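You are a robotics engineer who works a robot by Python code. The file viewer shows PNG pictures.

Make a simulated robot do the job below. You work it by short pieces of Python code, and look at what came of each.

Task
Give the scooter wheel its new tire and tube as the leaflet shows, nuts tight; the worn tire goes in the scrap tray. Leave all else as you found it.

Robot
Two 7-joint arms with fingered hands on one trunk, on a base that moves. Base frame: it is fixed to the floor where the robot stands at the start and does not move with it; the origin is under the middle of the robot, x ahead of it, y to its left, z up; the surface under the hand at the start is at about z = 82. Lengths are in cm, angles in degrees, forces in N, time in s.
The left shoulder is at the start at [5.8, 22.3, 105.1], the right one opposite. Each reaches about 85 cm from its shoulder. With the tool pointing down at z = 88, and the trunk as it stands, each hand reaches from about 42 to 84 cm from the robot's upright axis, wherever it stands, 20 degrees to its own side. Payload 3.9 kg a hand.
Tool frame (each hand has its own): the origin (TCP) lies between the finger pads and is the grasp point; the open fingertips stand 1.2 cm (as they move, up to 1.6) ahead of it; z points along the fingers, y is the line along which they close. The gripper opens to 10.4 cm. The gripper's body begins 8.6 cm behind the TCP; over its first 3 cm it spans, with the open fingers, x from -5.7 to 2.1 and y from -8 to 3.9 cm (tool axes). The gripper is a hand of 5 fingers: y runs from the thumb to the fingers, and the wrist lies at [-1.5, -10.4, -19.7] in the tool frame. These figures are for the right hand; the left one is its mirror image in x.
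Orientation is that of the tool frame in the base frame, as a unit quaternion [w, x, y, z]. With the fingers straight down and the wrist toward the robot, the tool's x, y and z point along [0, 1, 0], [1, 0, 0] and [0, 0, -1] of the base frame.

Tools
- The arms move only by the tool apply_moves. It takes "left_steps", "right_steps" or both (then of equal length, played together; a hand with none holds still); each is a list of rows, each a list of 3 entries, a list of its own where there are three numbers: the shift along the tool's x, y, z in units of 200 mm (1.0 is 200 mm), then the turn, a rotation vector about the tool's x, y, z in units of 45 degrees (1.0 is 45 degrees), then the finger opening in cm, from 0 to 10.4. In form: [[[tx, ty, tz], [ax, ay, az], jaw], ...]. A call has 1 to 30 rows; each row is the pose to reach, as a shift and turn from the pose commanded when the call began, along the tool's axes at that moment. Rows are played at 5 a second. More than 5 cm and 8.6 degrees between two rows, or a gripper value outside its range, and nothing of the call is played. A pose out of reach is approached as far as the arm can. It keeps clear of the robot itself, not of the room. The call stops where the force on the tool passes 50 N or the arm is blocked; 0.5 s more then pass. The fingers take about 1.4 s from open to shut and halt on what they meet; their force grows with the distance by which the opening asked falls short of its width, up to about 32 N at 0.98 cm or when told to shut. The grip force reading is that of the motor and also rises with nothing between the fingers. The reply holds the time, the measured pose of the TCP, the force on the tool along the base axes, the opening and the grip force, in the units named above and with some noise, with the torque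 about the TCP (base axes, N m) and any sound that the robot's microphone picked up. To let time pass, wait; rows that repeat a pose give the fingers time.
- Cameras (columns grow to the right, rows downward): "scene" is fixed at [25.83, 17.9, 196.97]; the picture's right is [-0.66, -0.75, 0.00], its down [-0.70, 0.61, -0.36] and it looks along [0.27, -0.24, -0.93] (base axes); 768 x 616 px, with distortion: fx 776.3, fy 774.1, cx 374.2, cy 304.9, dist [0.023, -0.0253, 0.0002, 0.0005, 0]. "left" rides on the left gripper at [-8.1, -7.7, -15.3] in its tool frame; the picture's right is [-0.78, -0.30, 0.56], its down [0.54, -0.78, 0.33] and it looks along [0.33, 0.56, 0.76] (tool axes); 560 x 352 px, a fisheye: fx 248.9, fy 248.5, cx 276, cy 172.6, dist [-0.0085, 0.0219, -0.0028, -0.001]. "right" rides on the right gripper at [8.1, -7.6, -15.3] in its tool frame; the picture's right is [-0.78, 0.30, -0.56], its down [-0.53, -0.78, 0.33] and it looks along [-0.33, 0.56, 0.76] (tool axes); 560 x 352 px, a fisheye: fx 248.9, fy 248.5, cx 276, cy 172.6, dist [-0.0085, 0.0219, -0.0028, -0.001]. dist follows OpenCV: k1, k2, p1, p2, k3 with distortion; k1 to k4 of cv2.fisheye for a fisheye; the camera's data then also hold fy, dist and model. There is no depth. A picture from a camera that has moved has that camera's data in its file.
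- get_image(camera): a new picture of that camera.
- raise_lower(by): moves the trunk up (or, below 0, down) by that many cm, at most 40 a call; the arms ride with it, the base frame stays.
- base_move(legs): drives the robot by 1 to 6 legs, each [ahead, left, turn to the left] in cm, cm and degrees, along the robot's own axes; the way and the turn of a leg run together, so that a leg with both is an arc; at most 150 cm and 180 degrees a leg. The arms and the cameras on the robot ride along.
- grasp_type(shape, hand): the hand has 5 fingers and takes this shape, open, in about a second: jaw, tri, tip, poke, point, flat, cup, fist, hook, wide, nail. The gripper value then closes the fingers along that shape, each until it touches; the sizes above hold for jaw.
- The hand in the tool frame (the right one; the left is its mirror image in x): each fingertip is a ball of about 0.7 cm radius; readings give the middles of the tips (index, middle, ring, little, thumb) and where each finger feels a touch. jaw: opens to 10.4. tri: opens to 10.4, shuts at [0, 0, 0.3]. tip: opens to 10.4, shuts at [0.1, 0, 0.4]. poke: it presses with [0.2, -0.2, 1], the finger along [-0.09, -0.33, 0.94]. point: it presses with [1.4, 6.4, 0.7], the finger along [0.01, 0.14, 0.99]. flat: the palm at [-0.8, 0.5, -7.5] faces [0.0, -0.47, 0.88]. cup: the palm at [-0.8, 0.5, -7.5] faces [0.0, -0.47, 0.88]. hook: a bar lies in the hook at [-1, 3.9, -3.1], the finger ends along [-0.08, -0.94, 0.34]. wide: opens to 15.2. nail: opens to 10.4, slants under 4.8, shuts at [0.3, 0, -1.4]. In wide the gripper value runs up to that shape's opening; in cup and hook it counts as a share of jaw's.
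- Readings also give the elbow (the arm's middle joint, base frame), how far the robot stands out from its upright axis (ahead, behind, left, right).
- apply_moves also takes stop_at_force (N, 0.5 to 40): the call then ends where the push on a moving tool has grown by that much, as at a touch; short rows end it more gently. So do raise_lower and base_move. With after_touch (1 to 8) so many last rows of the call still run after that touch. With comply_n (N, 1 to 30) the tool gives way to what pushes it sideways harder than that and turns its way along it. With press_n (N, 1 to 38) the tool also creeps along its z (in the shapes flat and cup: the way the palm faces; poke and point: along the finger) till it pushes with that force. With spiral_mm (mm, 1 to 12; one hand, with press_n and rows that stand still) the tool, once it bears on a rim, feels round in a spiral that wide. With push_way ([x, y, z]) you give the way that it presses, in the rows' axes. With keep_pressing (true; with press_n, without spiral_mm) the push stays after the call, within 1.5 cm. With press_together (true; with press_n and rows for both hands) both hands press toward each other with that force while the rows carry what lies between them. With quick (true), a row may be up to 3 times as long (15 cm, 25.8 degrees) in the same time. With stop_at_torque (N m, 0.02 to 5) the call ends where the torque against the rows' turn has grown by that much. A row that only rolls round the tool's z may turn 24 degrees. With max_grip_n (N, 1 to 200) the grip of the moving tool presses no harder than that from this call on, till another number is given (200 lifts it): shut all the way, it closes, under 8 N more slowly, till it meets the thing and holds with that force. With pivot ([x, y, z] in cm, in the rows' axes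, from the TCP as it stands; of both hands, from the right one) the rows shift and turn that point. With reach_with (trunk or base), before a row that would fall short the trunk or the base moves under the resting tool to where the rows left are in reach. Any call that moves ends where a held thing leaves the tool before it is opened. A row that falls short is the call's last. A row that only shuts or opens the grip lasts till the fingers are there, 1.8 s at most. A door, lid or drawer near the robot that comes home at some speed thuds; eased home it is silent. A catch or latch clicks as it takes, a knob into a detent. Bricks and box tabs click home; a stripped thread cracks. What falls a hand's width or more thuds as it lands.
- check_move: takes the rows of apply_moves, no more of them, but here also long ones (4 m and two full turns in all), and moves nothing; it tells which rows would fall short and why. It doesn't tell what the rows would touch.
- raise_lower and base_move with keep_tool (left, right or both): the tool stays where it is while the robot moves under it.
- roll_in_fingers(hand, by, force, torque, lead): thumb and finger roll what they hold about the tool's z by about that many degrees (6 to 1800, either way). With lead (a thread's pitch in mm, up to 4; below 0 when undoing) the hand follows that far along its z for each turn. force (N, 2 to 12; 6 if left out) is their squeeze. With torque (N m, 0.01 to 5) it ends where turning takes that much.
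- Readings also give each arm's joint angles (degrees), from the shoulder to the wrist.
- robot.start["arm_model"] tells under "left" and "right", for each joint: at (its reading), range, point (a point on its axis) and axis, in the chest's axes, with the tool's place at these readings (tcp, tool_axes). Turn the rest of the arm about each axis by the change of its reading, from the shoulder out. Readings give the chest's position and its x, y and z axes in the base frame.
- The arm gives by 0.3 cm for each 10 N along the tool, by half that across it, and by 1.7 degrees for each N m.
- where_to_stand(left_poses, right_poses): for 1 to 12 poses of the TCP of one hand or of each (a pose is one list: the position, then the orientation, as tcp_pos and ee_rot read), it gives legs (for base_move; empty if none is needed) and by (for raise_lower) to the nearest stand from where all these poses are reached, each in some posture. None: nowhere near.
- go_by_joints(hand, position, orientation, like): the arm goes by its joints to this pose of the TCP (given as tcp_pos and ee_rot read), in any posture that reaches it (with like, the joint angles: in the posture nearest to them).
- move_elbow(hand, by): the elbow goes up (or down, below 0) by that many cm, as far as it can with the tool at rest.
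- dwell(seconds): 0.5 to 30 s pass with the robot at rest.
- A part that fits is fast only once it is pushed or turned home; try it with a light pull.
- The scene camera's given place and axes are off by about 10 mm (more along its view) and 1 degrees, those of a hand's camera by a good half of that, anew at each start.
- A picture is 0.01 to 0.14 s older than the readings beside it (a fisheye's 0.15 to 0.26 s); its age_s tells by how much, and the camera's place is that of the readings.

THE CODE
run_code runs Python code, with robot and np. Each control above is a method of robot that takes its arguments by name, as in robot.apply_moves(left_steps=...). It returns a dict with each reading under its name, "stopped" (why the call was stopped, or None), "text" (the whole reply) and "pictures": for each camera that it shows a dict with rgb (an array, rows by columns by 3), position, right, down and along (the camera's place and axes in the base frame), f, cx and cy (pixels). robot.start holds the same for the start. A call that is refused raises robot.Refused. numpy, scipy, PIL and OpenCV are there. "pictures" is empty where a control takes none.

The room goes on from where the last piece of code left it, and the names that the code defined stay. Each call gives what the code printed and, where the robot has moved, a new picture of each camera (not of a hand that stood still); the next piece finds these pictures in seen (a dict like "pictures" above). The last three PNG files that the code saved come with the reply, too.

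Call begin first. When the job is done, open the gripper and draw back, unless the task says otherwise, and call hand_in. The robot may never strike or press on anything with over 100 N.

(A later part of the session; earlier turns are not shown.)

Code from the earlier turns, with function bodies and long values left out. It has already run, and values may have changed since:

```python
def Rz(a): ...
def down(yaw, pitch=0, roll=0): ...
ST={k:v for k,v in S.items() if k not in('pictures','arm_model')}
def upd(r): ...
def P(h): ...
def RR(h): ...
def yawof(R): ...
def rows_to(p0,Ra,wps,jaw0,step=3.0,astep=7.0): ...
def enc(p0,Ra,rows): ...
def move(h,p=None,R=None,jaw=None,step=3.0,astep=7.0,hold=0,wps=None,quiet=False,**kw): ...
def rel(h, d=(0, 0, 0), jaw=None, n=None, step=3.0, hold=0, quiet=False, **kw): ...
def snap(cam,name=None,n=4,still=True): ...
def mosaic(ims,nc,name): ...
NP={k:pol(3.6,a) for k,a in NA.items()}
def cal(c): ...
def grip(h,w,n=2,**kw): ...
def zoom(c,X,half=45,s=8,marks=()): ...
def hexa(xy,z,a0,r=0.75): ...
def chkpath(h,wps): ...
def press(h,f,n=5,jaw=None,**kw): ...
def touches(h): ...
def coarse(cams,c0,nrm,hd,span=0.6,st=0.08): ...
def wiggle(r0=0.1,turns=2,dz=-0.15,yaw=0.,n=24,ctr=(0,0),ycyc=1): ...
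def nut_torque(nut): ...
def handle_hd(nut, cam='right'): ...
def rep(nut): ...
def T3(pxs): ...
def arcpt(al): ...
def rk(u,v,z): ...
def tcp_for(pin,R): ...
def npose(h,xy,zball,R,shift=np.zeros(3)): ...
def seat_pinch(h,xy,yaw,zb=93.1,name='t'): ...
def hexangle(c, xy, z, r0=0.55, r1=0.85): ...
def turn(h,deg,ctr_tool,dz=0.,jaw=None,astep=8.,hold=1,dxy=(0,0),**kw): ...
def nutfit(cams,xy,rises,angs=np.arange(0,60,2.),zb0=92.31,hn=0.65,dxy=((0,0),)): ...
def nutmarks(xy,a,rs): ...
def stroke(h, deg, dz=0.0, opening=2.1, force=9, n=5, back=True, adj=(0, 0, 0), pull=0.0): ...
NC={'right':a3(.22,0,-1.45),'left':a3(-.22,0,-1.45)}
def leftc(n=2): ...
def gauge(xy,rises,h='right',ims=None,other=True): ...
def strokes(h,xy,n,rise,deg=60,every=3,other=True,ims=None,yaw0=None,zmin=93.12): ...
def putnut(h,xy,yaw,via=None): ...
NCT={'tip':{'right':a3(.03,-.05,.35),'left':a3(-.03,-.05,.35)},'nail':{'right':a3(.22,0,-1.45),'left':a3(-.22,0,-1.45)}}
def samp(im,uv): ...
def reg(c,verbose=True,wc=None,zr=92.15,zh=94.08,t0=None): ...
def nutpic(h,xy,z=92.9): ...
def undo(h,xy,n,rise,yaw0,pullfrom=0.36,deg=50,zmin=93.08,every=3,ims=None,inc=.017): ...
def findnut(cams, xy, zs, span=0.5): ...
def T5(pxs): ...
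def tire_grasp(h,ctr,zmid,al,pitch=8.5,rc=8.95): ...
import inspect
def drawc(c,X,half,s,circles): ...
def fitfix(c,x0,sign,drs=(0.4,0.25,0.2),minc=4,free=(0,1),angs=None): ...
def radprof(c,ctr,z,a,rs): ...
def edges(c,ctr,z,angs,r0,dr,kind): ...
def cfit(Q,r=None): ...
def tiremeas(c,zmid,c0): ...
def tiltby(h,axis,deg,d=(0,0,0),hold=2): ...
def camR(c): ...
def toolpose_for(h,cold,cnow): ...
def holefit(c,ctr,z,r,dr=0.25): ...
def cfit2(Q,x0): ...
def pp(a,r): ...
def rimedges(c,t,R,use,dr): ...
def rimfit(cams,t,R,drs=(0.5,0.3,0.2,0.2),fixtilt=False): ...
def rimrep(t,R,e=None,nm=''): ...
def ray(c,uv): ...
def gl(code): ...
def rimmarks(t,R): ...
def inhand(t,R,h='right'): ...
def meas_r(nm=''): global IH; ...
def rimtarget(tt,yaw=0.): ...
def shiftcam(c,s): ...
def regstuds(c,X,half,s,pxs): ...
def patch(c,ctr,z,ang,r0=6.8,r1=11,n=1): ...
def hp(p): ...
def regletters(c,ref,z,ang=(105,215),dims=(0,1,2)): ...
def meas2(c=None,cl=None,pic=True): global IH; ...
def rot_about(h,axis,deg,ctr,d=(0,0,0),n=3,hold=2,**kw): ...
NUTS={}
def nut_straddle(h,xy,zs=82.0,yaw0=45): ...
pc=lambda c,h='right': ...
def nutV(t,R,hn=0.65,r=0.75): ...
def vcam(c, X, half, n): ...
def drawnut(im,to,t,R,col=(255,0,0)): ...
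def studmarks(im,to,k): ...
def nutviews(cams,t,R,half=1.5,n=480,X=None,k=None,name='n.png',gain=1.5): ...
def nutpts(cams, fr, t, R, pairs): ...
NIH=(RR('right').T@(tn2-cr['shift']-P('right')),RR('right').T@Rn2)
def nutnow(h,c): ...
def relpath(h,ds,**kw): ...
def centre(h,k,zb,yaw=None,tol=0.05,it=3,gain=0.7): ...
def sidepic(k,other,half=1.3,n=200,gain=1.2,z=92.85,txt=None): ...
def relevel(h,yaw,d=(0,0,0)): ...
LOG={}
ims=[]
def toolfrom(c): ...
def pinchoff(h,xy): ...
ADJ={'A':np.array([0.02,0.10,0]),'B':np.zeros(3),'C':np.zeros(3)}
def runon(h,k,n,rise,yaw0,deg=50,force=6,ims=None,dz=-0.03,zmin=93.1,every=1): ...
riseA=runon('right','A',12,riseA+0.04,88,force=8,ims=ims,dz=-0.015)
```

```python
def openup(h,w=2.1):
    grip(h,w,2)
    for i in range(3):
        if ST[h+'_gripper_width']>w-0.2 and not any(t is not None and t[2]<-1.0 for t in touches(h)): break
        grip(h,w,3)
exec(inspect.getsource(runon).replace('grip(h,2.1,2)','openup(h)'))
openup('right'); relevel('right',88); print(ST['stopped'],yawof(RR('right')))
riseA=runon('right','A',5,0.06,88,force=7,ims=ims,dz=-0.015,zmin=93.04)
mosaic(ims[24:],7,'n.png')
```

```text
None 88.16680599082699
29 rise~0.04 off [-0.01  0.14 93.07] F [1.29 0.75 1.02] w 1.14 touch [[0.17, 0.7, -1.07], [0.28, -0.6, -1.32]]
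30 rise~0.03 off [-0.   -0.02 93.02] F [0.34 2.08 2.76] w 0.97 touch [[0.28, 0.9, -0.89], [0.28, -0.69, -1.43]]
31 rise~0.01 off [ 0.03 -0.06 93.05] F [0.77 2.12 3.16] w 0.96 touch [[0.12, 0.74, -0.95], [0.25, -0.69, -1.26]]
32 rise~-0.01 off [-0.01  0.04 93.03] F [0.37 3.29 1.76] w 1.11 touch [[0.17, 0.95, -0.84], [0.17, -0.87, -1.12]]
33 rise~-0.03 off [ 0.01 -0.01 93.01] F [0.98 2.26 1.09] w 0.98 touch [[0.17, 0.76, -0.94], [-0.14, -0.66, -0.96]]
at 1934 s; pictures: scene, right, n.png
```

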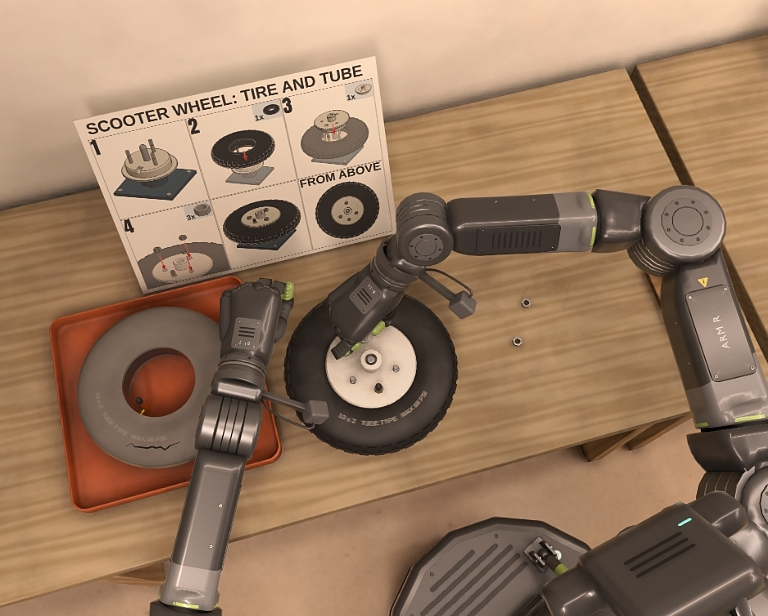

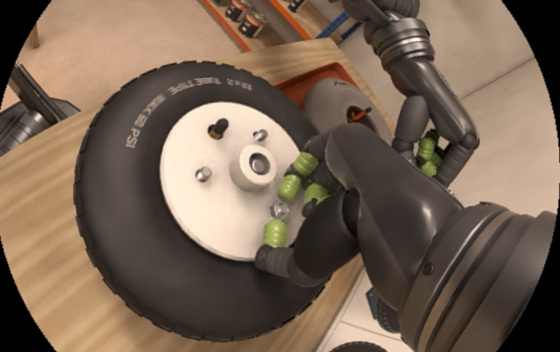

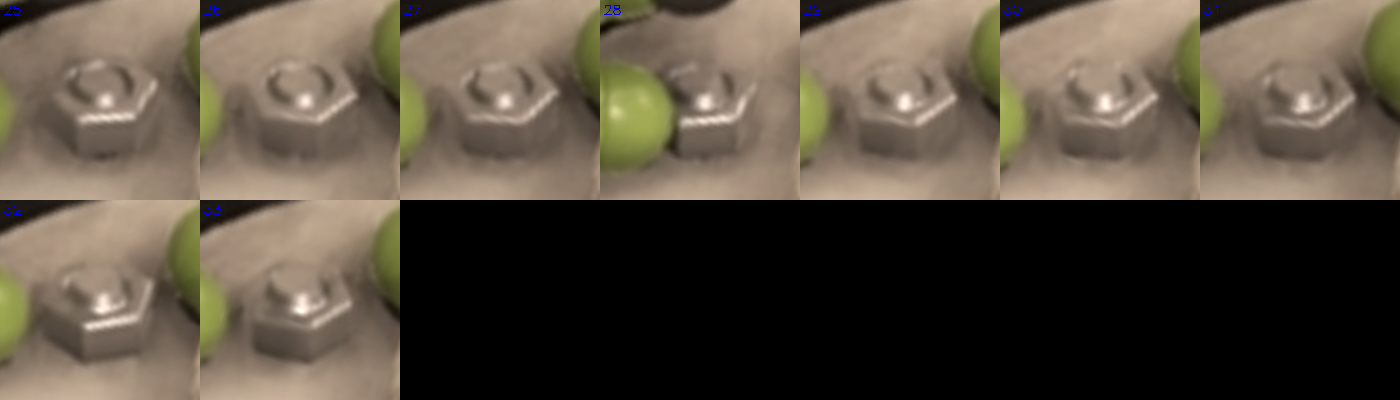

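```python
riseA=runon('right','A',4,0.06,88,force=8,ims=ims,dz=-0.01,zmin=93.04)
mosaic(ims[30:],7,'n.png')
```

```text
34 rise~0.04 off [ 0.02  0.04 93.01] F [0.51 2.17 2.79] w 1.03 touch [[0.17, 0.75, -0.83], [0.12, -0.79, -1.16]]
35 rise~0.03 off [ 0.05 -0.02 93.  ] F [0.55 2.34 2.4 ] w 1.1 touch [[0.1, 0.77, -0.82], [0.18, -0.72, -1.16]]
STOP stopped in row 2 (right hand): the held thing left the tool; the comma 87.8234801865337
36 rise~0.01 off [-0.01 -0.02 93.08] F [1.39 1.05 2.78] w 0.93 touch [[-0.07, 0.57, -0.83], [0.21, -0.71, -1.16]]
at 1957 s; pictures: scene, n.png
```

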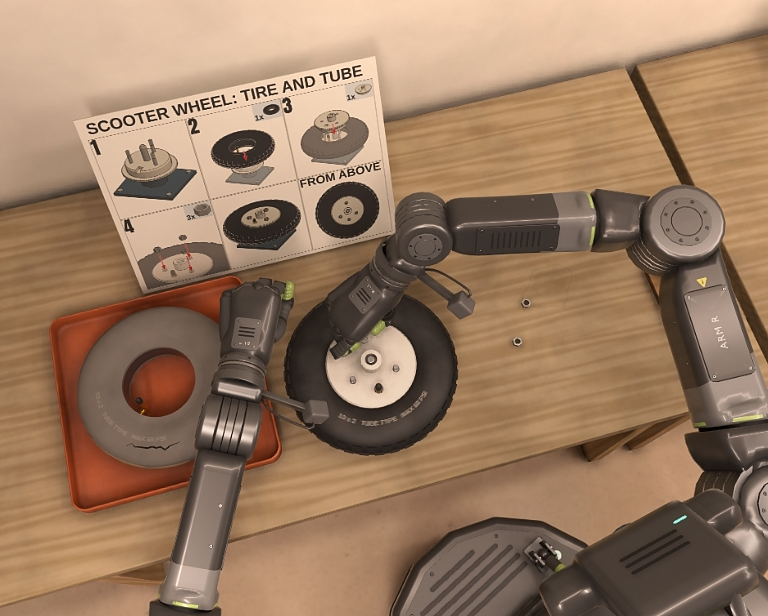

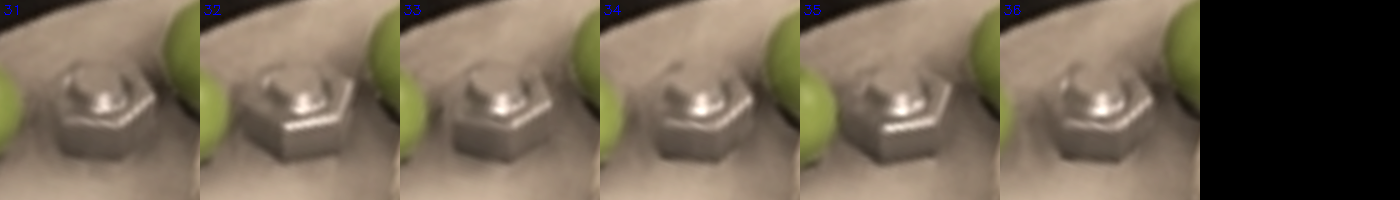

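```python
ims2=[]
_sp=sidepic
def sidepic(k,other,half=1.2,n=300,gain=1.3,z=92.85,txt=None): return _sp(k,other,half,n,gain,z,txt)
riseA=runon('right','A',4,0.06,88,force=8,ims=ims2,dz=-0.01,zmin=93.06)
mosaic(ims2,4,'n.png')
```

```text
37 rise~0.04 off [ 0.01  0.02 93.05] F [1.99 2.16 1.16] w 0.94 touch [[-0.15, 0.57, -0.82], [-0.11, -0.66, -0.86]]
38 rise~0.03 off [ 0.02 -0.01 93.08] F [1.31 0.58 2.27] w 1.03 touch [[-0.07, 0.64, -0.97], [0.26, -0.64, -1.22]]
39 rise~0.01 off [-0.1  -0.01 93.07] F [2.01 1.04 1.22] w 0.96 touch [[-0.06, 0.6, -0.72], [-0.07, -0.69, -0.83]]
40 rise~-0.01 off [ 0.17  0.01 93.13] F [1.7  3.18 2.79] w 0.97 touch [[0.02, 0.84, -0.75], [-0.07, -0.67, -1.05]]
at 1983 s; pictures: scene, n.png
```

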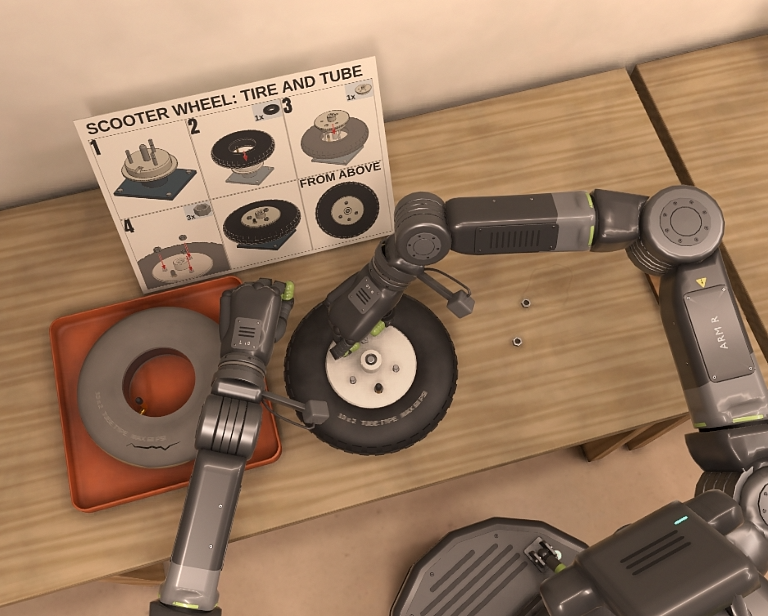

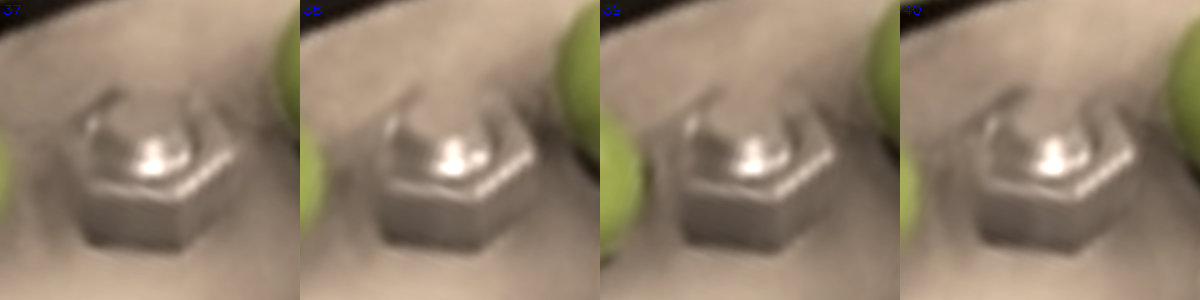

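```python
rel('right',(0,0,5),step=1.2,stop_at_force=4)
r=move('left',np.array([67.3,6.6,98.0]),down(-50,42),step=1.5,astep=4,stop_at_force=5,hold=1)
NC['right']=np.array([.27,-.02,-1.45]); grip('right',2.5,2)
R=down(16); r=move('right',wps=[(npose('right',NUTS['C'][0][:2],98.5,down(40)),down(40)),(npose('right',NUTS['C'][0][:2],87,R),R)],step=2.5,hold=2)
c,xx,a2,d=nut_straddle('right',NUTS['C'][0][:2],yaw0=16)
cl=reg(cal(snap('left'))); print(cl['position'])
mosaic([zoom(c,xx[:3],30,10,marks=[(hexa(xx[:2],xx[2],a2),(255,0,0))]),vcam(cl,np.r_[NP['C'][:2],93],5,600)[0]],2,'n.png')
```

```text
right p [53.22 -4.17 96.49] yaw 88.1 z [-0.01 -0.01 -1.  ] F [-1.3 -0.3 -0.8] T [ 0.    0.   -0.07] w 2.08 gf 0.1 stop: None
left p [67.29  6.71 98.08] yaw -49.9 z [ 0.43 -0.52 -0.74] F [ 0.3 -0.6 -0.3] T [-0.03 -0.01  0.  ] w 0.0 gf 0.1 stop: None
right p [ 43.67 -30.5   85.52] yaw 16.0 z [ 0.    0.01 -1.  ] F [ 0.  -0.6 -0.3] T [-0.01 -0.03  0.  ] w 2.48 gf 0.1 stop: None
nut [ 43.52 -30.08  82.65   0.41] 44.0 42.0 yaw 14.0
nut [ 43.48 -29.88  82.65   0.42] 44.0 d [0.01 0.11]
right p [ 43.72 -29.85  81.29] yaw 13.8 z [ 0. -0. -1.] F [ 0.7 -0.4  4. ] T [ 0.08 -0.02  0.  ] w 2.52 gf 0.0 stop: None
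right_touch: [[0.6, 1.46, -0.74], -, -, -, -]
pinch [ 43.63 -29.59  82.74] nut [ 43.57 -29.97  82.59   0.42] 42.0 d tool [-0.35 -0.15  0.  ]
reg left [ 0.11 -0.41 -0.38] 0 43
[ 51.44  13.14 104.27]
at 1998 s; pictures: scene, right, left, n.png
```

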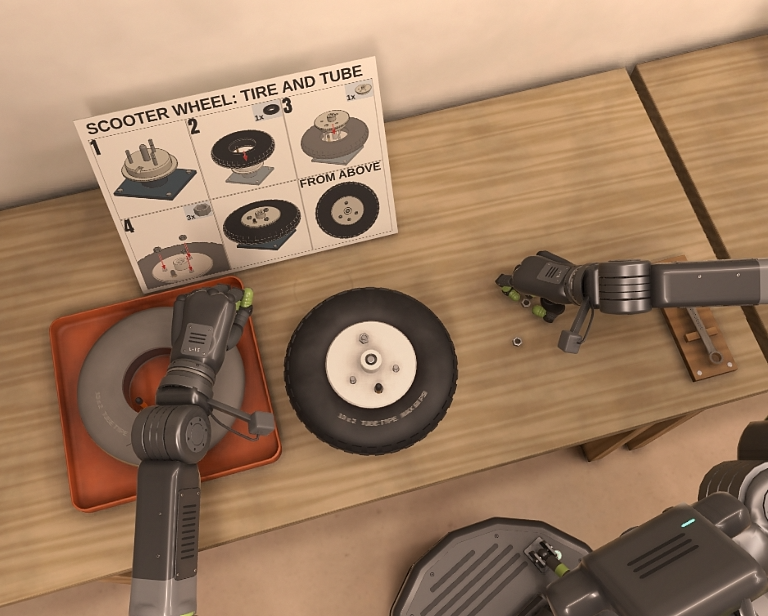

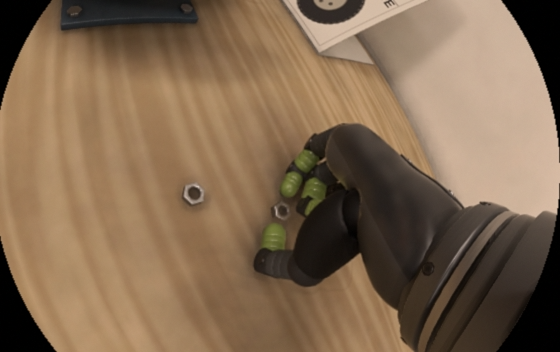

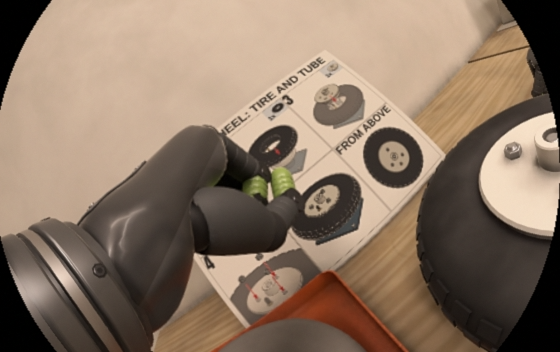

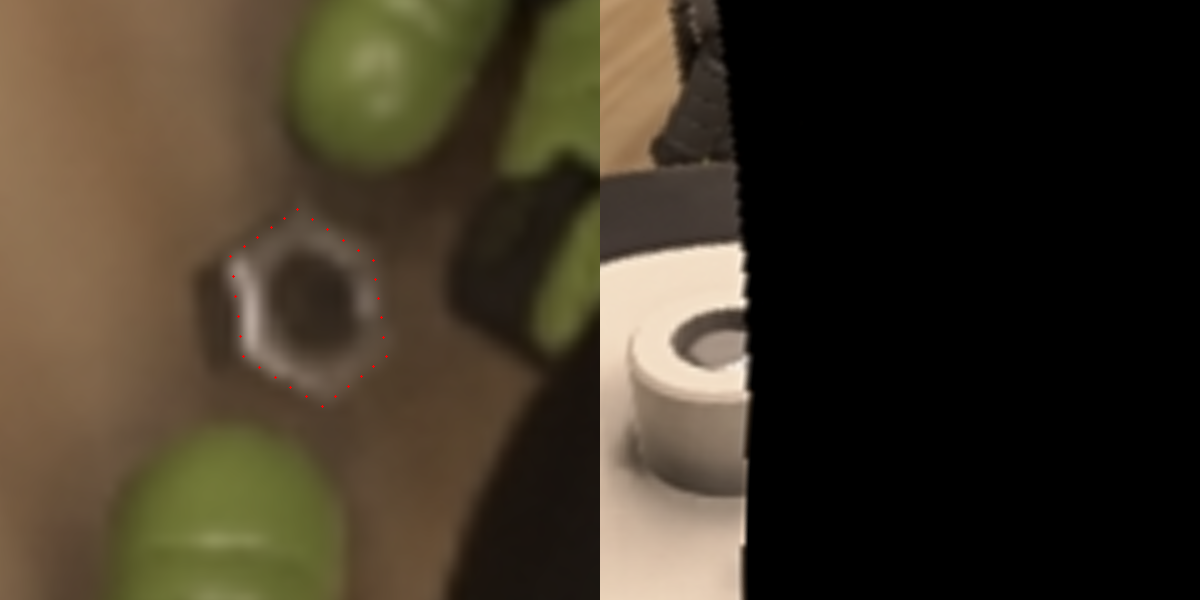

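```python
def leftpose(cam,yaw,pitch):
    R=down(yaw,pitch); return np.array(cam,float)-R@np.array([-8.1,-7.7,-15.3]),R
pl,Rl=leftpose((51.4,12.5,104.3),-80,42); print(pl,chkpath('left',[(pl,Rl)]))
r=move('left',pl,Rl,step=1.5,astep=4,stop_at_force=5,hold=2)
def nut_recentre(h,xy,d,it=3):
    for i in range(it):
        rel(h,(0,0,0.35),quiet=True); rel(h,np.r_[d*0.85,0],hold=1,quiet=True); rel(h,(0,0,-0.2),quiet=True); press(h,2.5,4)
        upd(robot.dwell(seconds=0.5))
        c=cal(snap(h,n=3)); p,R=toolfrom(c); pc=p+R@NC[h]
        xx,a2=findnut([c],xy,pc[2]-0.8); d=xx[:2]-pc[:2]; dt=R.T@np.r_[d,0]; xy=xx[:2]; print('nut',xx,a2,'d tool',dt)
        if abs(dt[0])<0.07 and abs(dt[1])<0.2: break
    return c,xx,a2,d
c,xx,a2,d=nut_recentre('right',xx[:2],d)
cl=reg(cal(snap('left'))); print(cl['position'])
mosaic([zoom(c,xx[:3],30,10,marks=[(hexa(xx[:2],xx[2],a2),(255,0,0))]),studmarks(*vcam(cl,np.r_[NP['C'][:2],93],4,600)[:2],'C')],2,'n.png')
```

```text
[62.15 -1.81 98.08] (2, 'every row is in reach\nleft fingertips at the last pose, as now bent (base frame): [[60.9, 2.3, 102.1], [62.3, 2.7, 102.0], [63.7, 3.5, 102.2], [64.8, 3.9, 102.5], [60.1, -2.1, 100.8]]')
left p [62.06 -1.79 98.18] yaw -80.0 z [ 0.12 -0.66 -0.74] F [ 0.3  1.3 -0.1] T [ 0.02 -0.08  0.02] w 0.0 gf 0.0 stop: None
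right p [ 43.76 -30.43  81.27] yaw 13.6 z [ 0.  0. -1.] F [0.8 0.1 2.7] T [ 0.02 -0.02  0.02] w 2.58 gf 0.0 stop: None
right_touch: [[0.55, 1.49, -0.7], -, -, -, -]
nut [ 43.53 -29.91  82.52   0.43] 48.0 d tool [ 0.15 -0.03 -0.  ]
right p [ 43.59 -30.28  81.17] yaw 13.6 z [ 0. -0. -1.] F [ 1.5 -1.3  2.4] T [ 0.02 -0.05  0.  ] w 2.49 gf 0.1 stop: None
right_touch: [[0.64, 1.51, -0.68], -, -, -, -]
nut [ 43.54 -29.88  82.64   0.42] 46.0 d tool [ 0.   -0.03 -0.  ]
reg left [-0.03 -0.13 -0.4 ] 34 87
[ 51.59  12.17 104.43]
at 2010 s; pictures: scene, left, n.png
```

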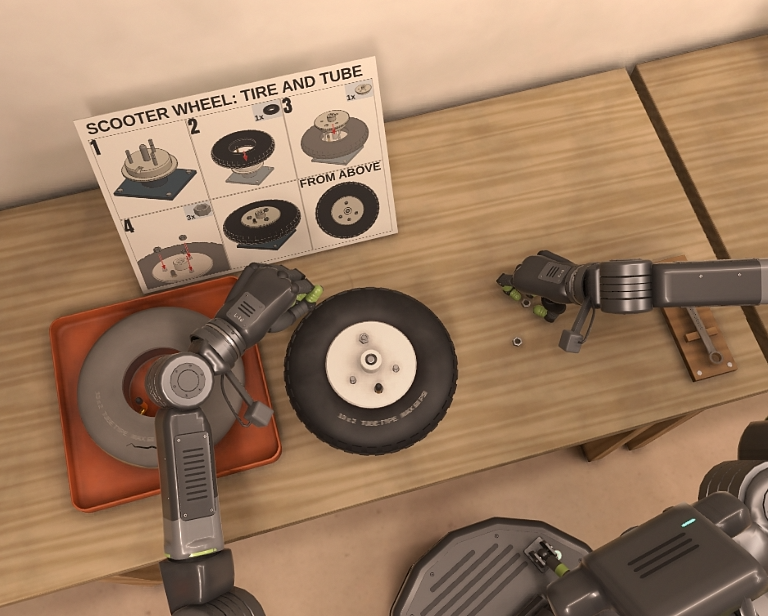

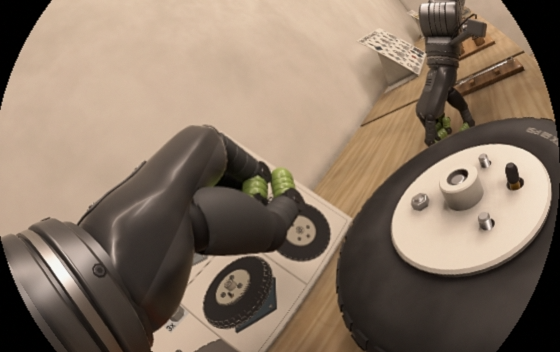

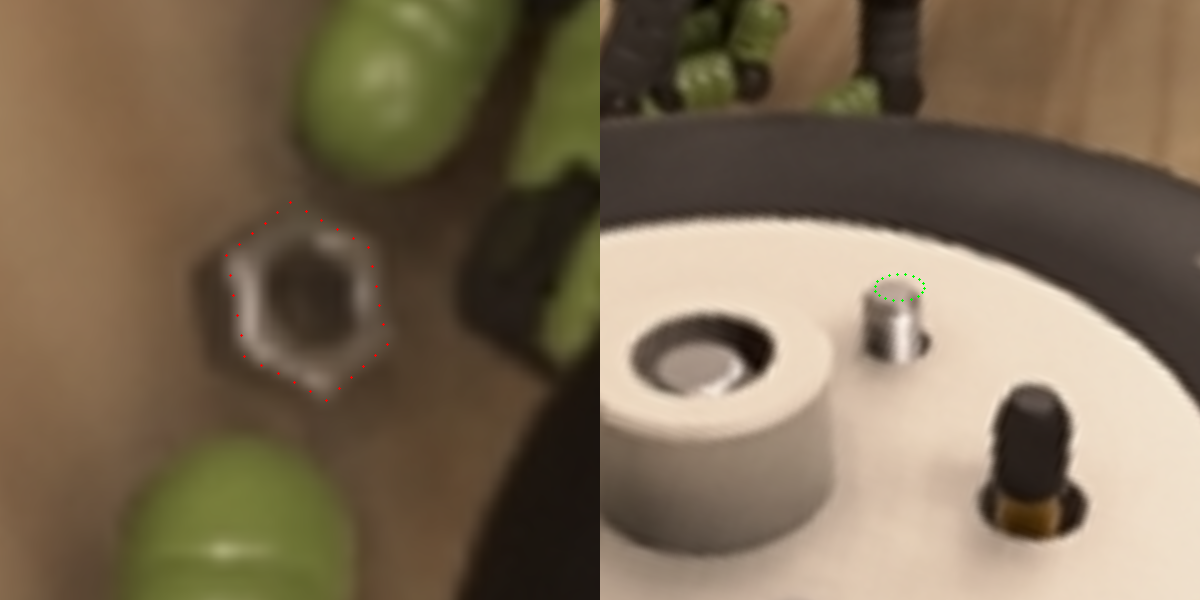

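```python
def carry_nut(h,k,yaw,via=(),ih=(0.3,-0.1,-0.85),force=4,zh=94.25):
    global NIH
    other='left' if h=='right' else 'right'
    ih=np.array(ih)*([1,1,1] if h=='right' else [-1,1,1])
    press(h,2.5,5,jaw=0,max_grip_n=force); t0=ST['time']
    p0=P(h); R0_=RR(h); R=down(yaw); pt=lambda z: np.r_[NP[k][:2],z]-R@ih
    rows=rows_to(p0,R0_,[(p0+[0,0,1.6],R0_,0)],0,0.8,7)+rows_to(p0+[0,0,1.6],R0_,[(np.r_[p0[:2],95.5],R0_,0)]+[(v[0],v[1],0) for v in via]+[(pt(96.4),R,0)],0,4.0,7)+[(pt(95.6),R,0),(pt(95.1),R,0),(pt(95.1),R,0),(pt(95.1),R,0)]
    pa,Ra=p0,R0_
    while rows:
        part,rows=rows[:30],rows[30:]
        r=upd(robot.apply_moves(**{h+'_steps':enc(pa,Ra,part)})); pa,Ra=part[-1][0],part[-1][1]
        if r['stopped']: print(r['stopped']); return None
    c=reg(cal(snap(h,n=1)),False); p,Rr_=toolfrom(c); tn=p+Rr_@ih; d=np.r_[NP[k][:2],zh]-tn; print('to go',d)
    relpath(h,[d*[1,1,.5],d,d,d,d])
    ch=reg(cal(snap(h,n=2))); co=reg(cal(snap(other,n=2))); p,Rr_=toolfrom(ch); tn=p+Rr_@ih; print(tn-np.r_[NP[k][:2],0],touches(h),ST['time']-t0)
    return ch,co,tn,Rz(yaw+30-5)
cr,cl,tn,Rn=carry_nut('right','C',-10)
fr=nutviews([cl,cr],tn,Rn,n=560,gain=1.2,X=np.r_[NP['C'][:2],93.6],k='C')
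```

```text
right p [ 43.58 -30.29  81.18] yaw 13.6 z [ 0. -0. -1.] F [-0.8 -0.5  2.5] T [ 0.02 -0.03  0.01] w 0.89 gf 3.9 stop: None
right_touch: [[0.34, 0.77, -0.97], -, -, -, [0.35, -0.8, -1.3]]
to go [-0.1  -0.06 -0.81]
right p [46.67 -5.15 93.53] yaw -9.8 z [-0.01 -0.   -1.  ] F [0.6 0.3 0.1] T [0.01 0.02 0.  ] w 0.83 gf 3.8 stop: None
reg right [ 0.23 -0.03 -0.13] 35 76
reg left [ 0.01 -0.03 -0.15] 36 77
[ 0.07 -0.12 94.2 ] [array([ 0.15,  0.49, -1.04]), None, None, None, array([ 0.21, -0.87, -1.21])] 5.400000000000091
at 2018 s; pictures: scene, right, n.png
```

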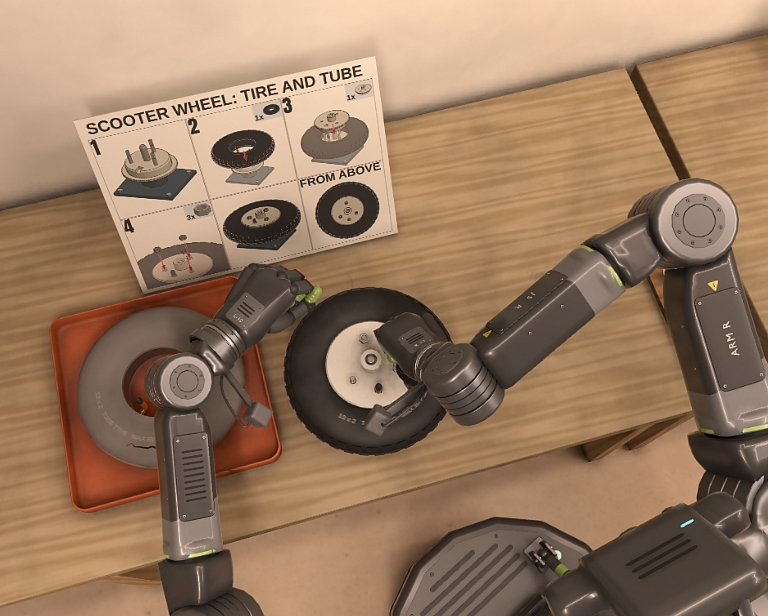

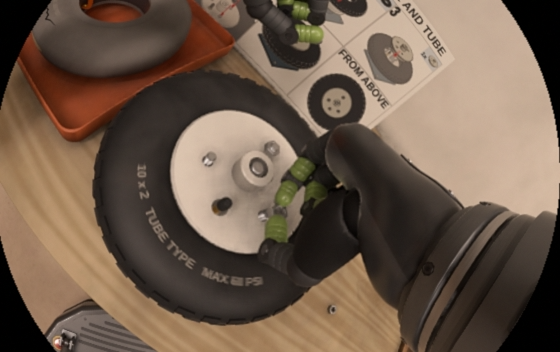

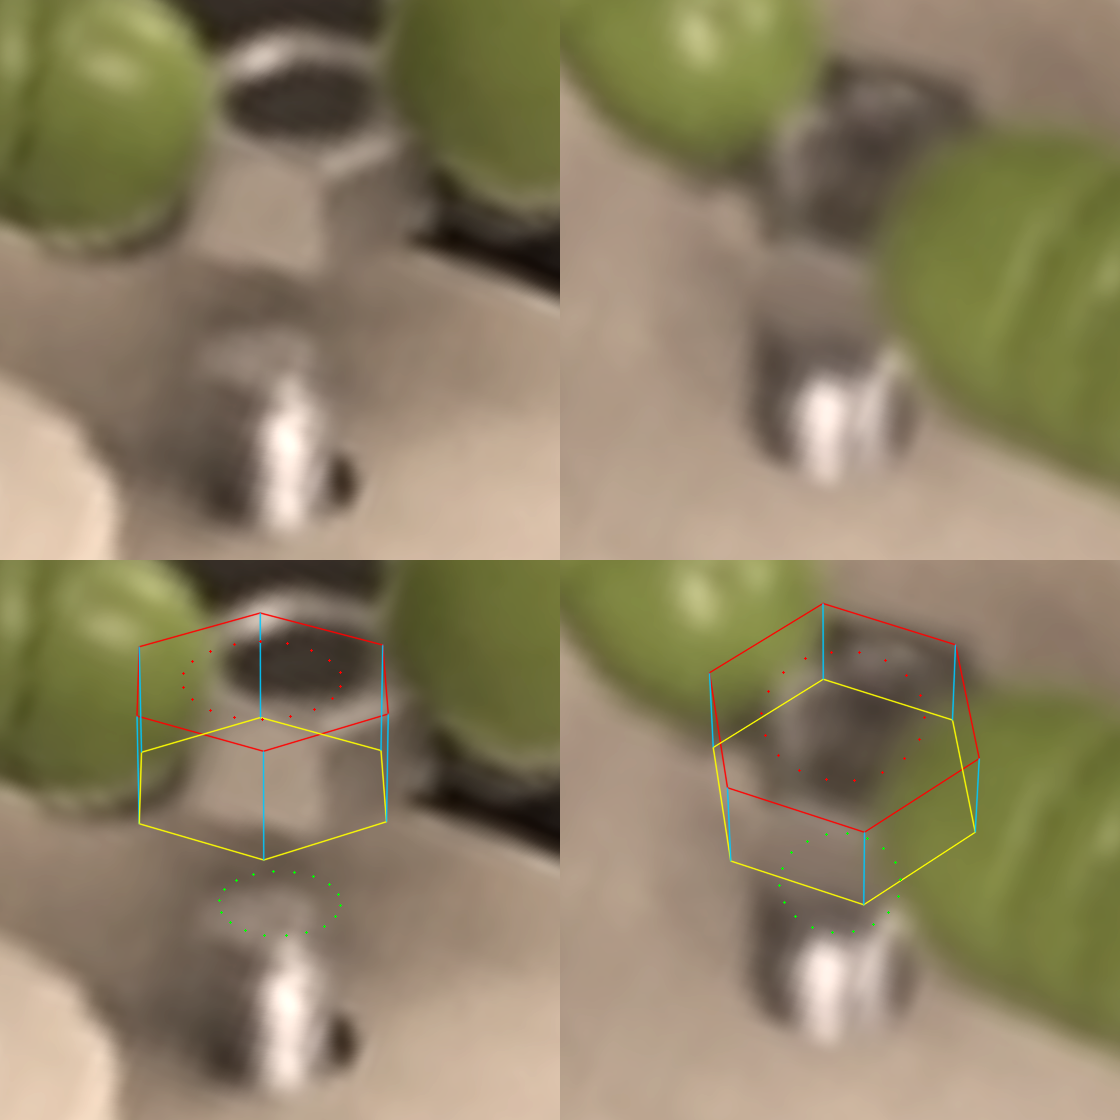

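```python
NP['C']=np.array([46.81,-4.895])
tn2,Rn2=nutpts([cl,cr],fr,tn,Rn,[(0,(263,191),(325,176)),(0,(263,299),(322,277)),(0,(139,264),(186,245)),(0,(137,156),(195,142)),(0,(388,154),(428,135)),(0,(386,262),(420,238)),(0,(260,53),(285,30)),(1,(263,43),(275,58)),(1,(395,85),(412,98))])
fr=nutviews([cl,cr],tn2,Rn2,n=560,gain=1.3,X=np.r_[NP['C'][:2],93.6],k='C')
print('bottom centre',tn2-Rn2[:,2]*.325,NP['C'])
```

```text
t [46.58 -4.93 94.31] tilt [-2.56  1.  ] corner 21.25144734312017 res [-0.1 -0.2 -0.2  0.5 -0.   0.2 -0.4 -0.   0.6 -0.3  0.7  0.   0.2  0.2  0.1 -0.1  0.6 -0.2]
bottom centre [46.59 -4.94 93.98] [46.81 -4.89]
at 2018 s; pictures: n.png
```

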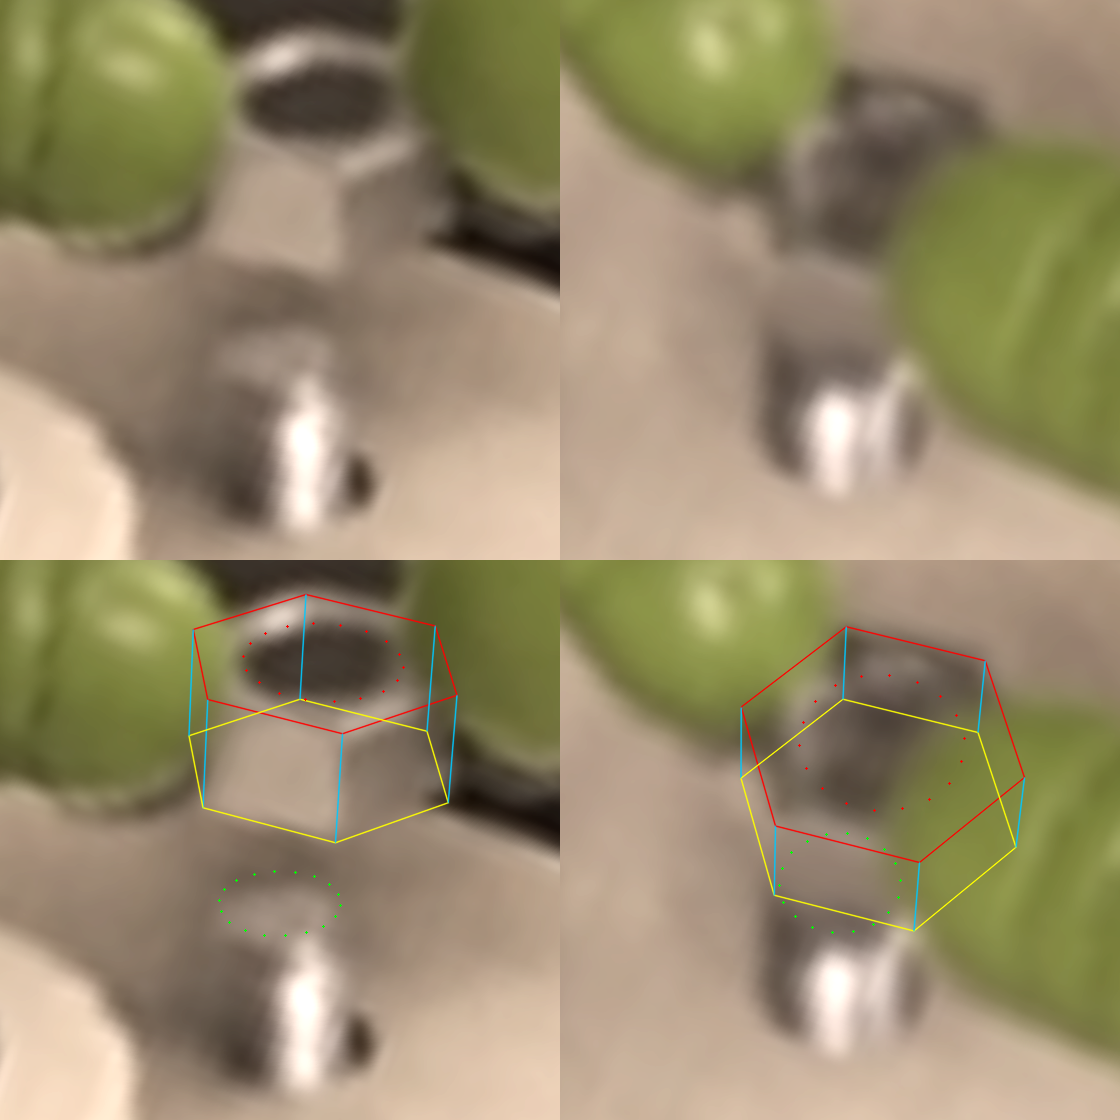

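```python
def place(h,k,ch,tn2,Rn2,zc=93.12):
    other='left' if h=='right' else 'right'
    p,R=toolfrom(ch); bc=tn2-Rn2[:,2]*.325; ih=R.T@(bc-p)
    d=np.r_[NP[k][:2],93.45]-bc
    relpath(h,[d*[1,1,.4],d,d,d,d])
    c=reg(cal(snap(h,n=1)),False); p,R=toolfrom(c); d=np.r_[NP[k][:2],zc-.325]-(p+R@ih); print('left to go',d)
    d[:2]*=0.8
    relpath(h,[d*[1,1,0.15],d*[1,1,.4],d*[1,1,.7],d,d,d]); print(ST[h+'_mean force'])
    ch=reg(cal(snap(h,n=2))); co=reg(cal(snap(other,n=2))); print(touches(h))
    return ch,co
cr,cl=place('right','C',cr,tn2,Rn2)
tn=np.r_[NP['C'][:2],93.13]; Rn=Rz(21)
fr=nutviews([cl,cr],tn,Rn,n=560,gain=1.3,X=np.r_[NP['C'][:2],93.2],k='C')
```

```text
right p [46.79 -5.24 93.15] yaw -9.8 z [-0. -0. -1.] F [ 0.9 -0.5 -0.7] T [-0.03 -0.01 -0.04] w 0.83 gf 4.1 stop: None
left to go [-0.03  0.02 -0.77]
right p [46.84 -5.27 92.44] yaw -9.8 z [-0. -0. -1.] F [0.2 1.  3.2] T [ 0.01  0.03 -0.01] w 0.86 gf 4.3 stop: None
[0.26, 0.0, 2.95]
reg right [ 0.15 -0.02 -0.25] 36 67
reg left [-0.   -0.04 -0.15] 36 72
[array([ 0.18,  0.5 , -0.97]), None, None, None, array([ 0.09, -0.74, -1.02])]
at 2020 s; pictures: scene, right, n.png
```

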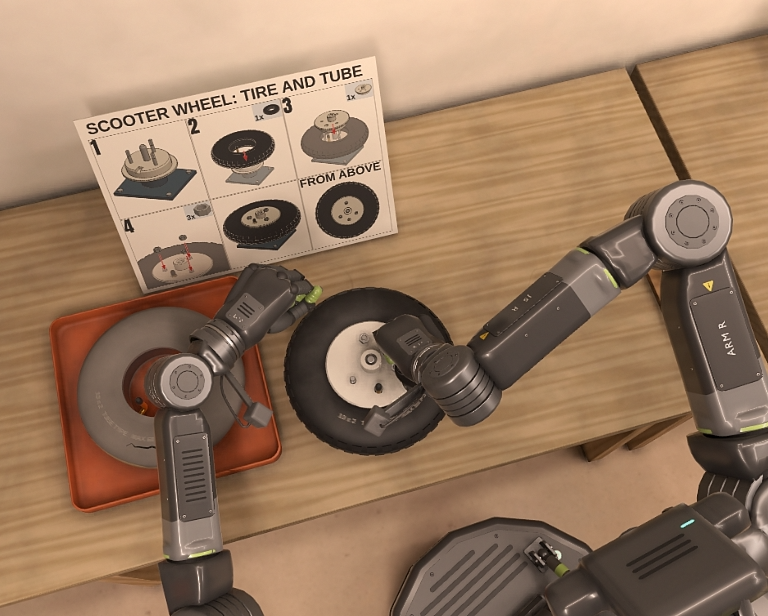

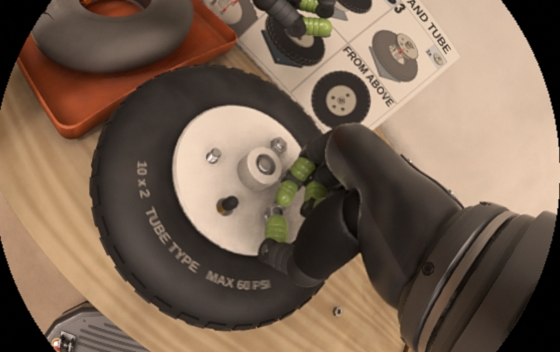

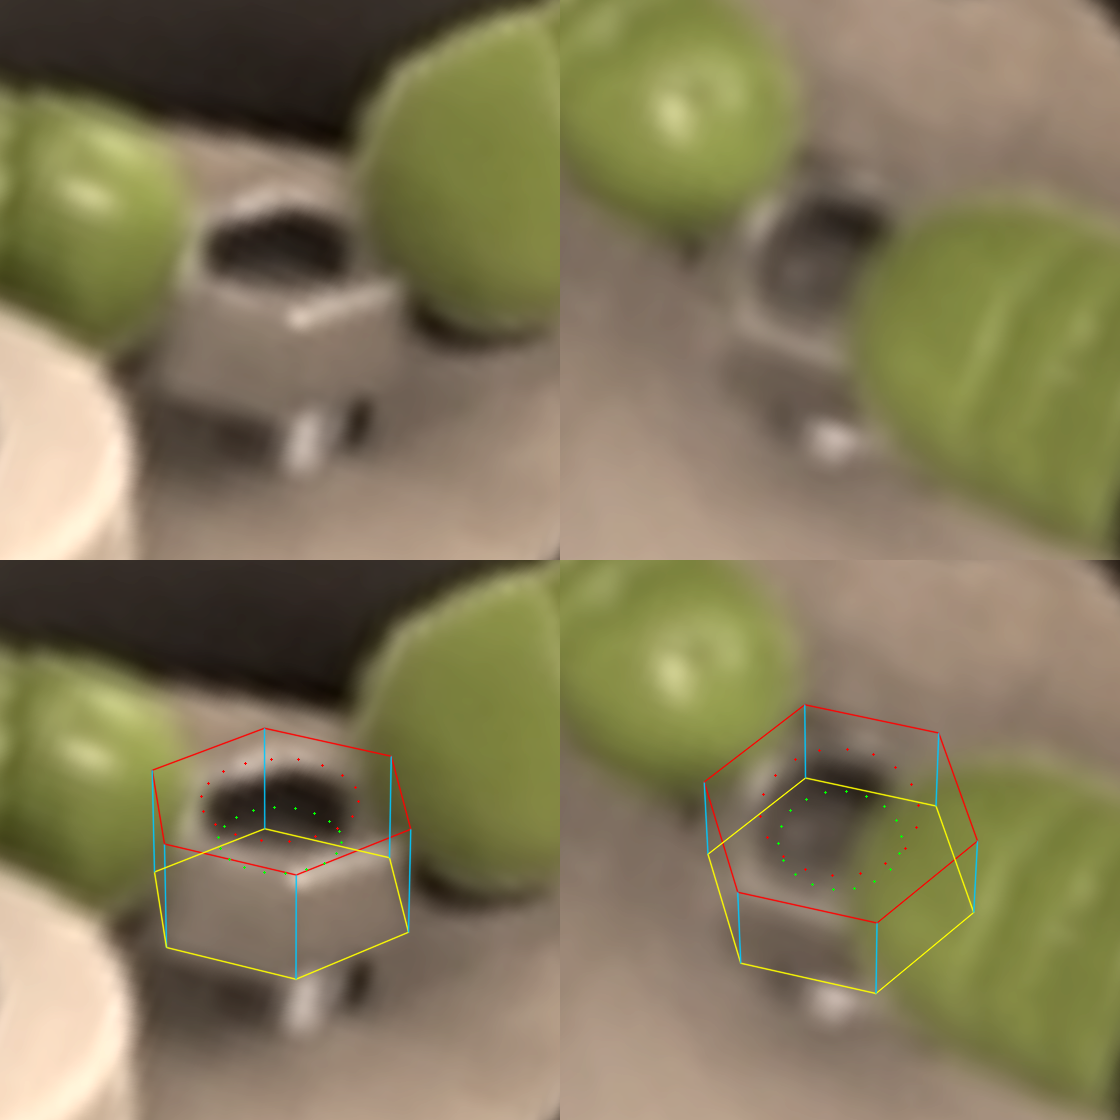

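```python
grip('right',2.1,4); NC['right']=NCT['nail']['right'].copy()
def sidepic(k,other,half=1.2,n=200,gain=1.3,z=92.85,txt=None): return _sp(k,other,half,n,gain,z,txt)
relevel('right',-7); print(centre('right','C',93.25),yawof(RR('right')),touches('right'))
imsC=[]; riseC=runon('right','C',5,0.5,-7,deg=48,force=5,ims=imsC)
mosaic(imsC,7,'n.png')
```

```text
[ 0.03  0.03 93.3 ] -7.380104152470376 [None, None, None, None, None]
1 rise~0.48 off [-0.01  0.04 93.19] F [ 2.38 -1.38  0.49] w 1.08 touch [[0.26, 0.84, -1.48], [0.23, -0.51, -1.55]]
2 rise~0.47 off [ 0.03 -0.03 93.25] F [ 1.49 -0.04  0.83] w 1.32 touch [[0.24, 0.87, -1.38], [0.46, -0.6, -1.48]]
3 rise~0.45 off [ 0.03  0.   93.22] F [ 3.   -1.7   0.54] w 1.06 touch [[0.29, 0.74, -1.39], [0.29, -0.68, -1.54]]
4 rise~0.43 off [-0.1   0.02 93.15] F [ 1.15 -0.46  0.14] w 1.18 touch [[0.19, 0.78, -1.38], [0.53, -0.65, -1.72]]
5 rise~0.42 off [ 0.05 -0.02 93.15] F [ 3.02 -1.37  0.3 ] w 1.06 touch [[0.18, 0.8, -1.46], [0.43, -0.72, -1.61]]
at 2059 s; pictures: scene, right, n.png
```

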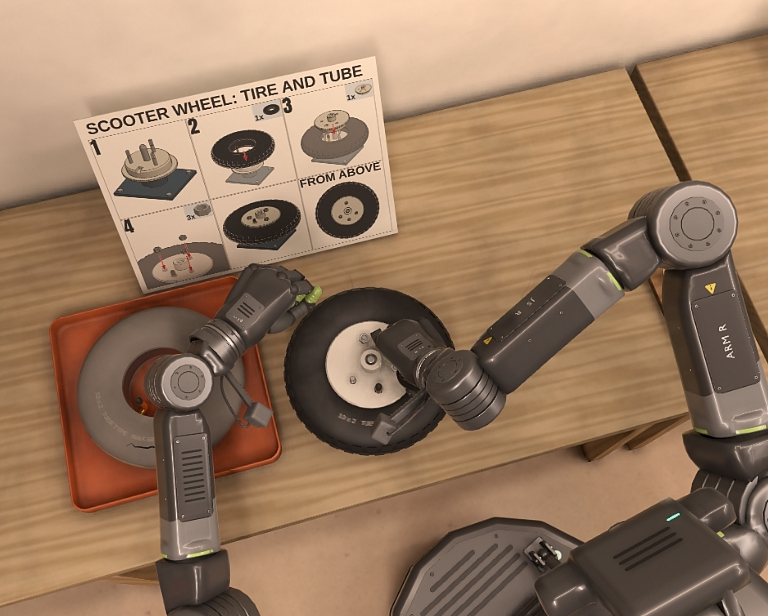

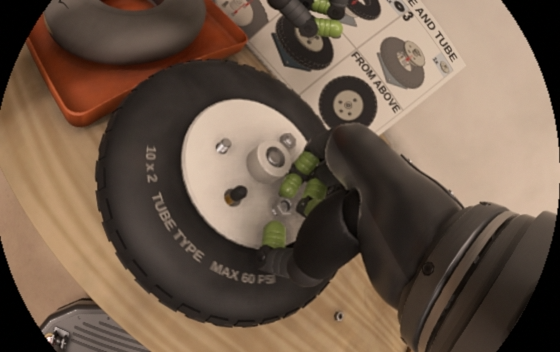

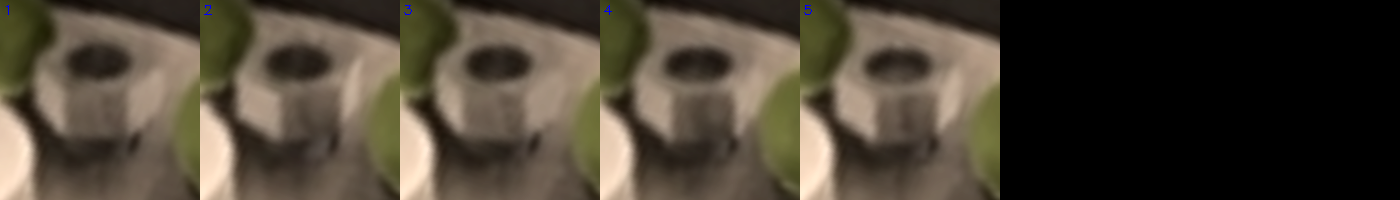

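```python
ADJ['C']=np.array([0.11,-0.05,0])
riseC=runon('right','C',24,riseC,-7,deg=48,force=7,ims=imsC,dz=-0.02,zmin=93.08)
mosaic(imsC,7,'n.png')
```

```text
6 rise~0.40 off [-0.   -0.02 93.19] F [-1.6   0.55  0.15] w 1.18 touch [[0.17, 0.72, -1.4], [0.29, -0.62, -1.59]]
7 rise~0.38 off [ 0.06  0.02 93.05] F [ 1.42 -0.9   0.55] w 1.01 touch [[0.22, 0.7, -1.22], [0.42, -0.75, -1.54]]
8 rise~0.37 off [-0.   -0.02 93.21] F [ 2.14 -0.78  1.35] w 0.94 touch [[0.38, 0.6, -1.41], [0.22, -0.73, -1.61]]
9 rise~0.35 off [ 0.03 -0.01 93.1 ] F [ 0.2   0.32 -0.14] w 0.98 touch [[0.33, 0.72, -1.44], [0.36, -0.58, -1.65]]
STOP stopped in row 2 (right hand): the held thing left the tool; the comma -7.052956610332811
10 rise~0.33 off [ 0.08 -0.04 93.1 ] F [ 0.21  0.91 -0.02] w 1.19 touch [[0.24, 0.88, -1.4], [0.12, -0.59, -1.54]]
11 rise~0.32 off [-0.    0.11 93.14] F [-0.99  0.73  0.14] w 1.1 touch [[0.27, 0.69, -1.36], [0.35, -0.6, -1.57]]
12 rise~0.30 off [-0.02 -0.01 93.09] F [-0.65  0.38  0.51] w 1.19 touch [[0.27, 0.77, -1.39], [0.35, -0.55, -1.53]]
13 rise~0.28 off [ 0.02 -0.04 93.05] F [ 2.28 -1.18  0.35] w 1.02 touch [[0.26, 0.71, -1.43], [0.4, -0.71, -1.54]]
14 rise~0.27 off [-0.1  -0.03 93.11] F [ 0.97 -0.29  0.82] w 1.06 touch [[0.24, 0.7, -1.35], [0.35, -0.59, -1.54]]
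15 rise~0.25 off [ 0.1  -0.01 93.06] F [ 1.07 -0.2   0.08] w 1.29 touch [[0.11, 0.95, -1.47], [0.38, -0.61, -1.59]]
16 rise~0.23 off [ 0.01  0.04 93.09] F [-1.08  0.45  0.07] w 1.23 touch [[0.3, 0.75, -1.32], [0.47, -0.56, -1.53]]
17 rise~0.22 off [ 0.04 -0.02 93.04] F [ 1.8  -1.26  1.12] w 0.99 touch [[0.28, 0.83, -1.39], [0.4, -0.69, -1.49]]
18 rise~0.20 off [-0.13 -0.03 93.03] F [ 1.57 -1.38  0.69] w 0.96 touch [[0.31, 0.64, -1.43], [0.24, -0.59, -1.55]]
19 rise~0.18 off [ 0.02  0.03 93.02] F [ 1.43 -0.6   0.25] w 0.92 touch [[0.32, 0.71, -1.42], [0.41, -0.69, -1.47]]
20 rise~0.17 off [ 0.14 -0.03 93.03] F [ 1.93 -1.14  2.1 ] w 1.05 touch [[0.19, 0.8, -1.4], [0.42, -0.68, -1.54]]
21 rise~0.15 off [ 0.    0.09 93.03] F [2.89 0.28 0.37] w 1.06 touch [[0.07, 0.82, -1.22], [0.26, -0.66, -1.35]]
22 rise~0.13 off [-0.02 -0.03 93.04] F [ 1.16 -0.38  0.71] w 1.07 touch [[0.35, 0.78, -1.44], [0.23, -0.51, -1.5]]
23 rise~0.12 off [-0.07  0.03 93.04] F [ 2.02 -0.76  1.16] w 0.91 touch [[0.31, 0.8, -1.15], [0.32, -0.69, -1.54]]
24 rise~0.10 off [ 0.1  -0.03 93.03] F [ 0.14 -0.07  1.72] w 1.21 touch [[0.24, 0.79, -1.33], [0.4, -0.62, -1.41]]
25 rise~0.08 off [-0.12 -0.01 93.15] F [ 1.16 -1.41  0.44] w 1.15 touch [[0.27, 0.69, -1.28], [0.32, -0.58, -1.48]]
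26 rise~0.07 off [ 0.01 -0.04 93.03] F [ 0.71 -0.23 -0.1 ] w 1.12 touch [[0.17, 0.94, -1.1], [0.29, -0.63, -1.55]]
27 rise~0.05 off [ 0.04  0.01 93.  ] F [ 0.43 -0.65  1.22] w 1.21 touch [[0.05, 0.77, -1.03], [0.28, -0.69, -1.45]]
28 rise~0.03 off [-0.05 -0.02 93.09] F [-0.98  0.47  0.28] w 1.22 touch [[0.27, 0.66, -1.42], [0.21, -0.53, -1.39]]
at 2214 s; pictures: scene, n.png
```

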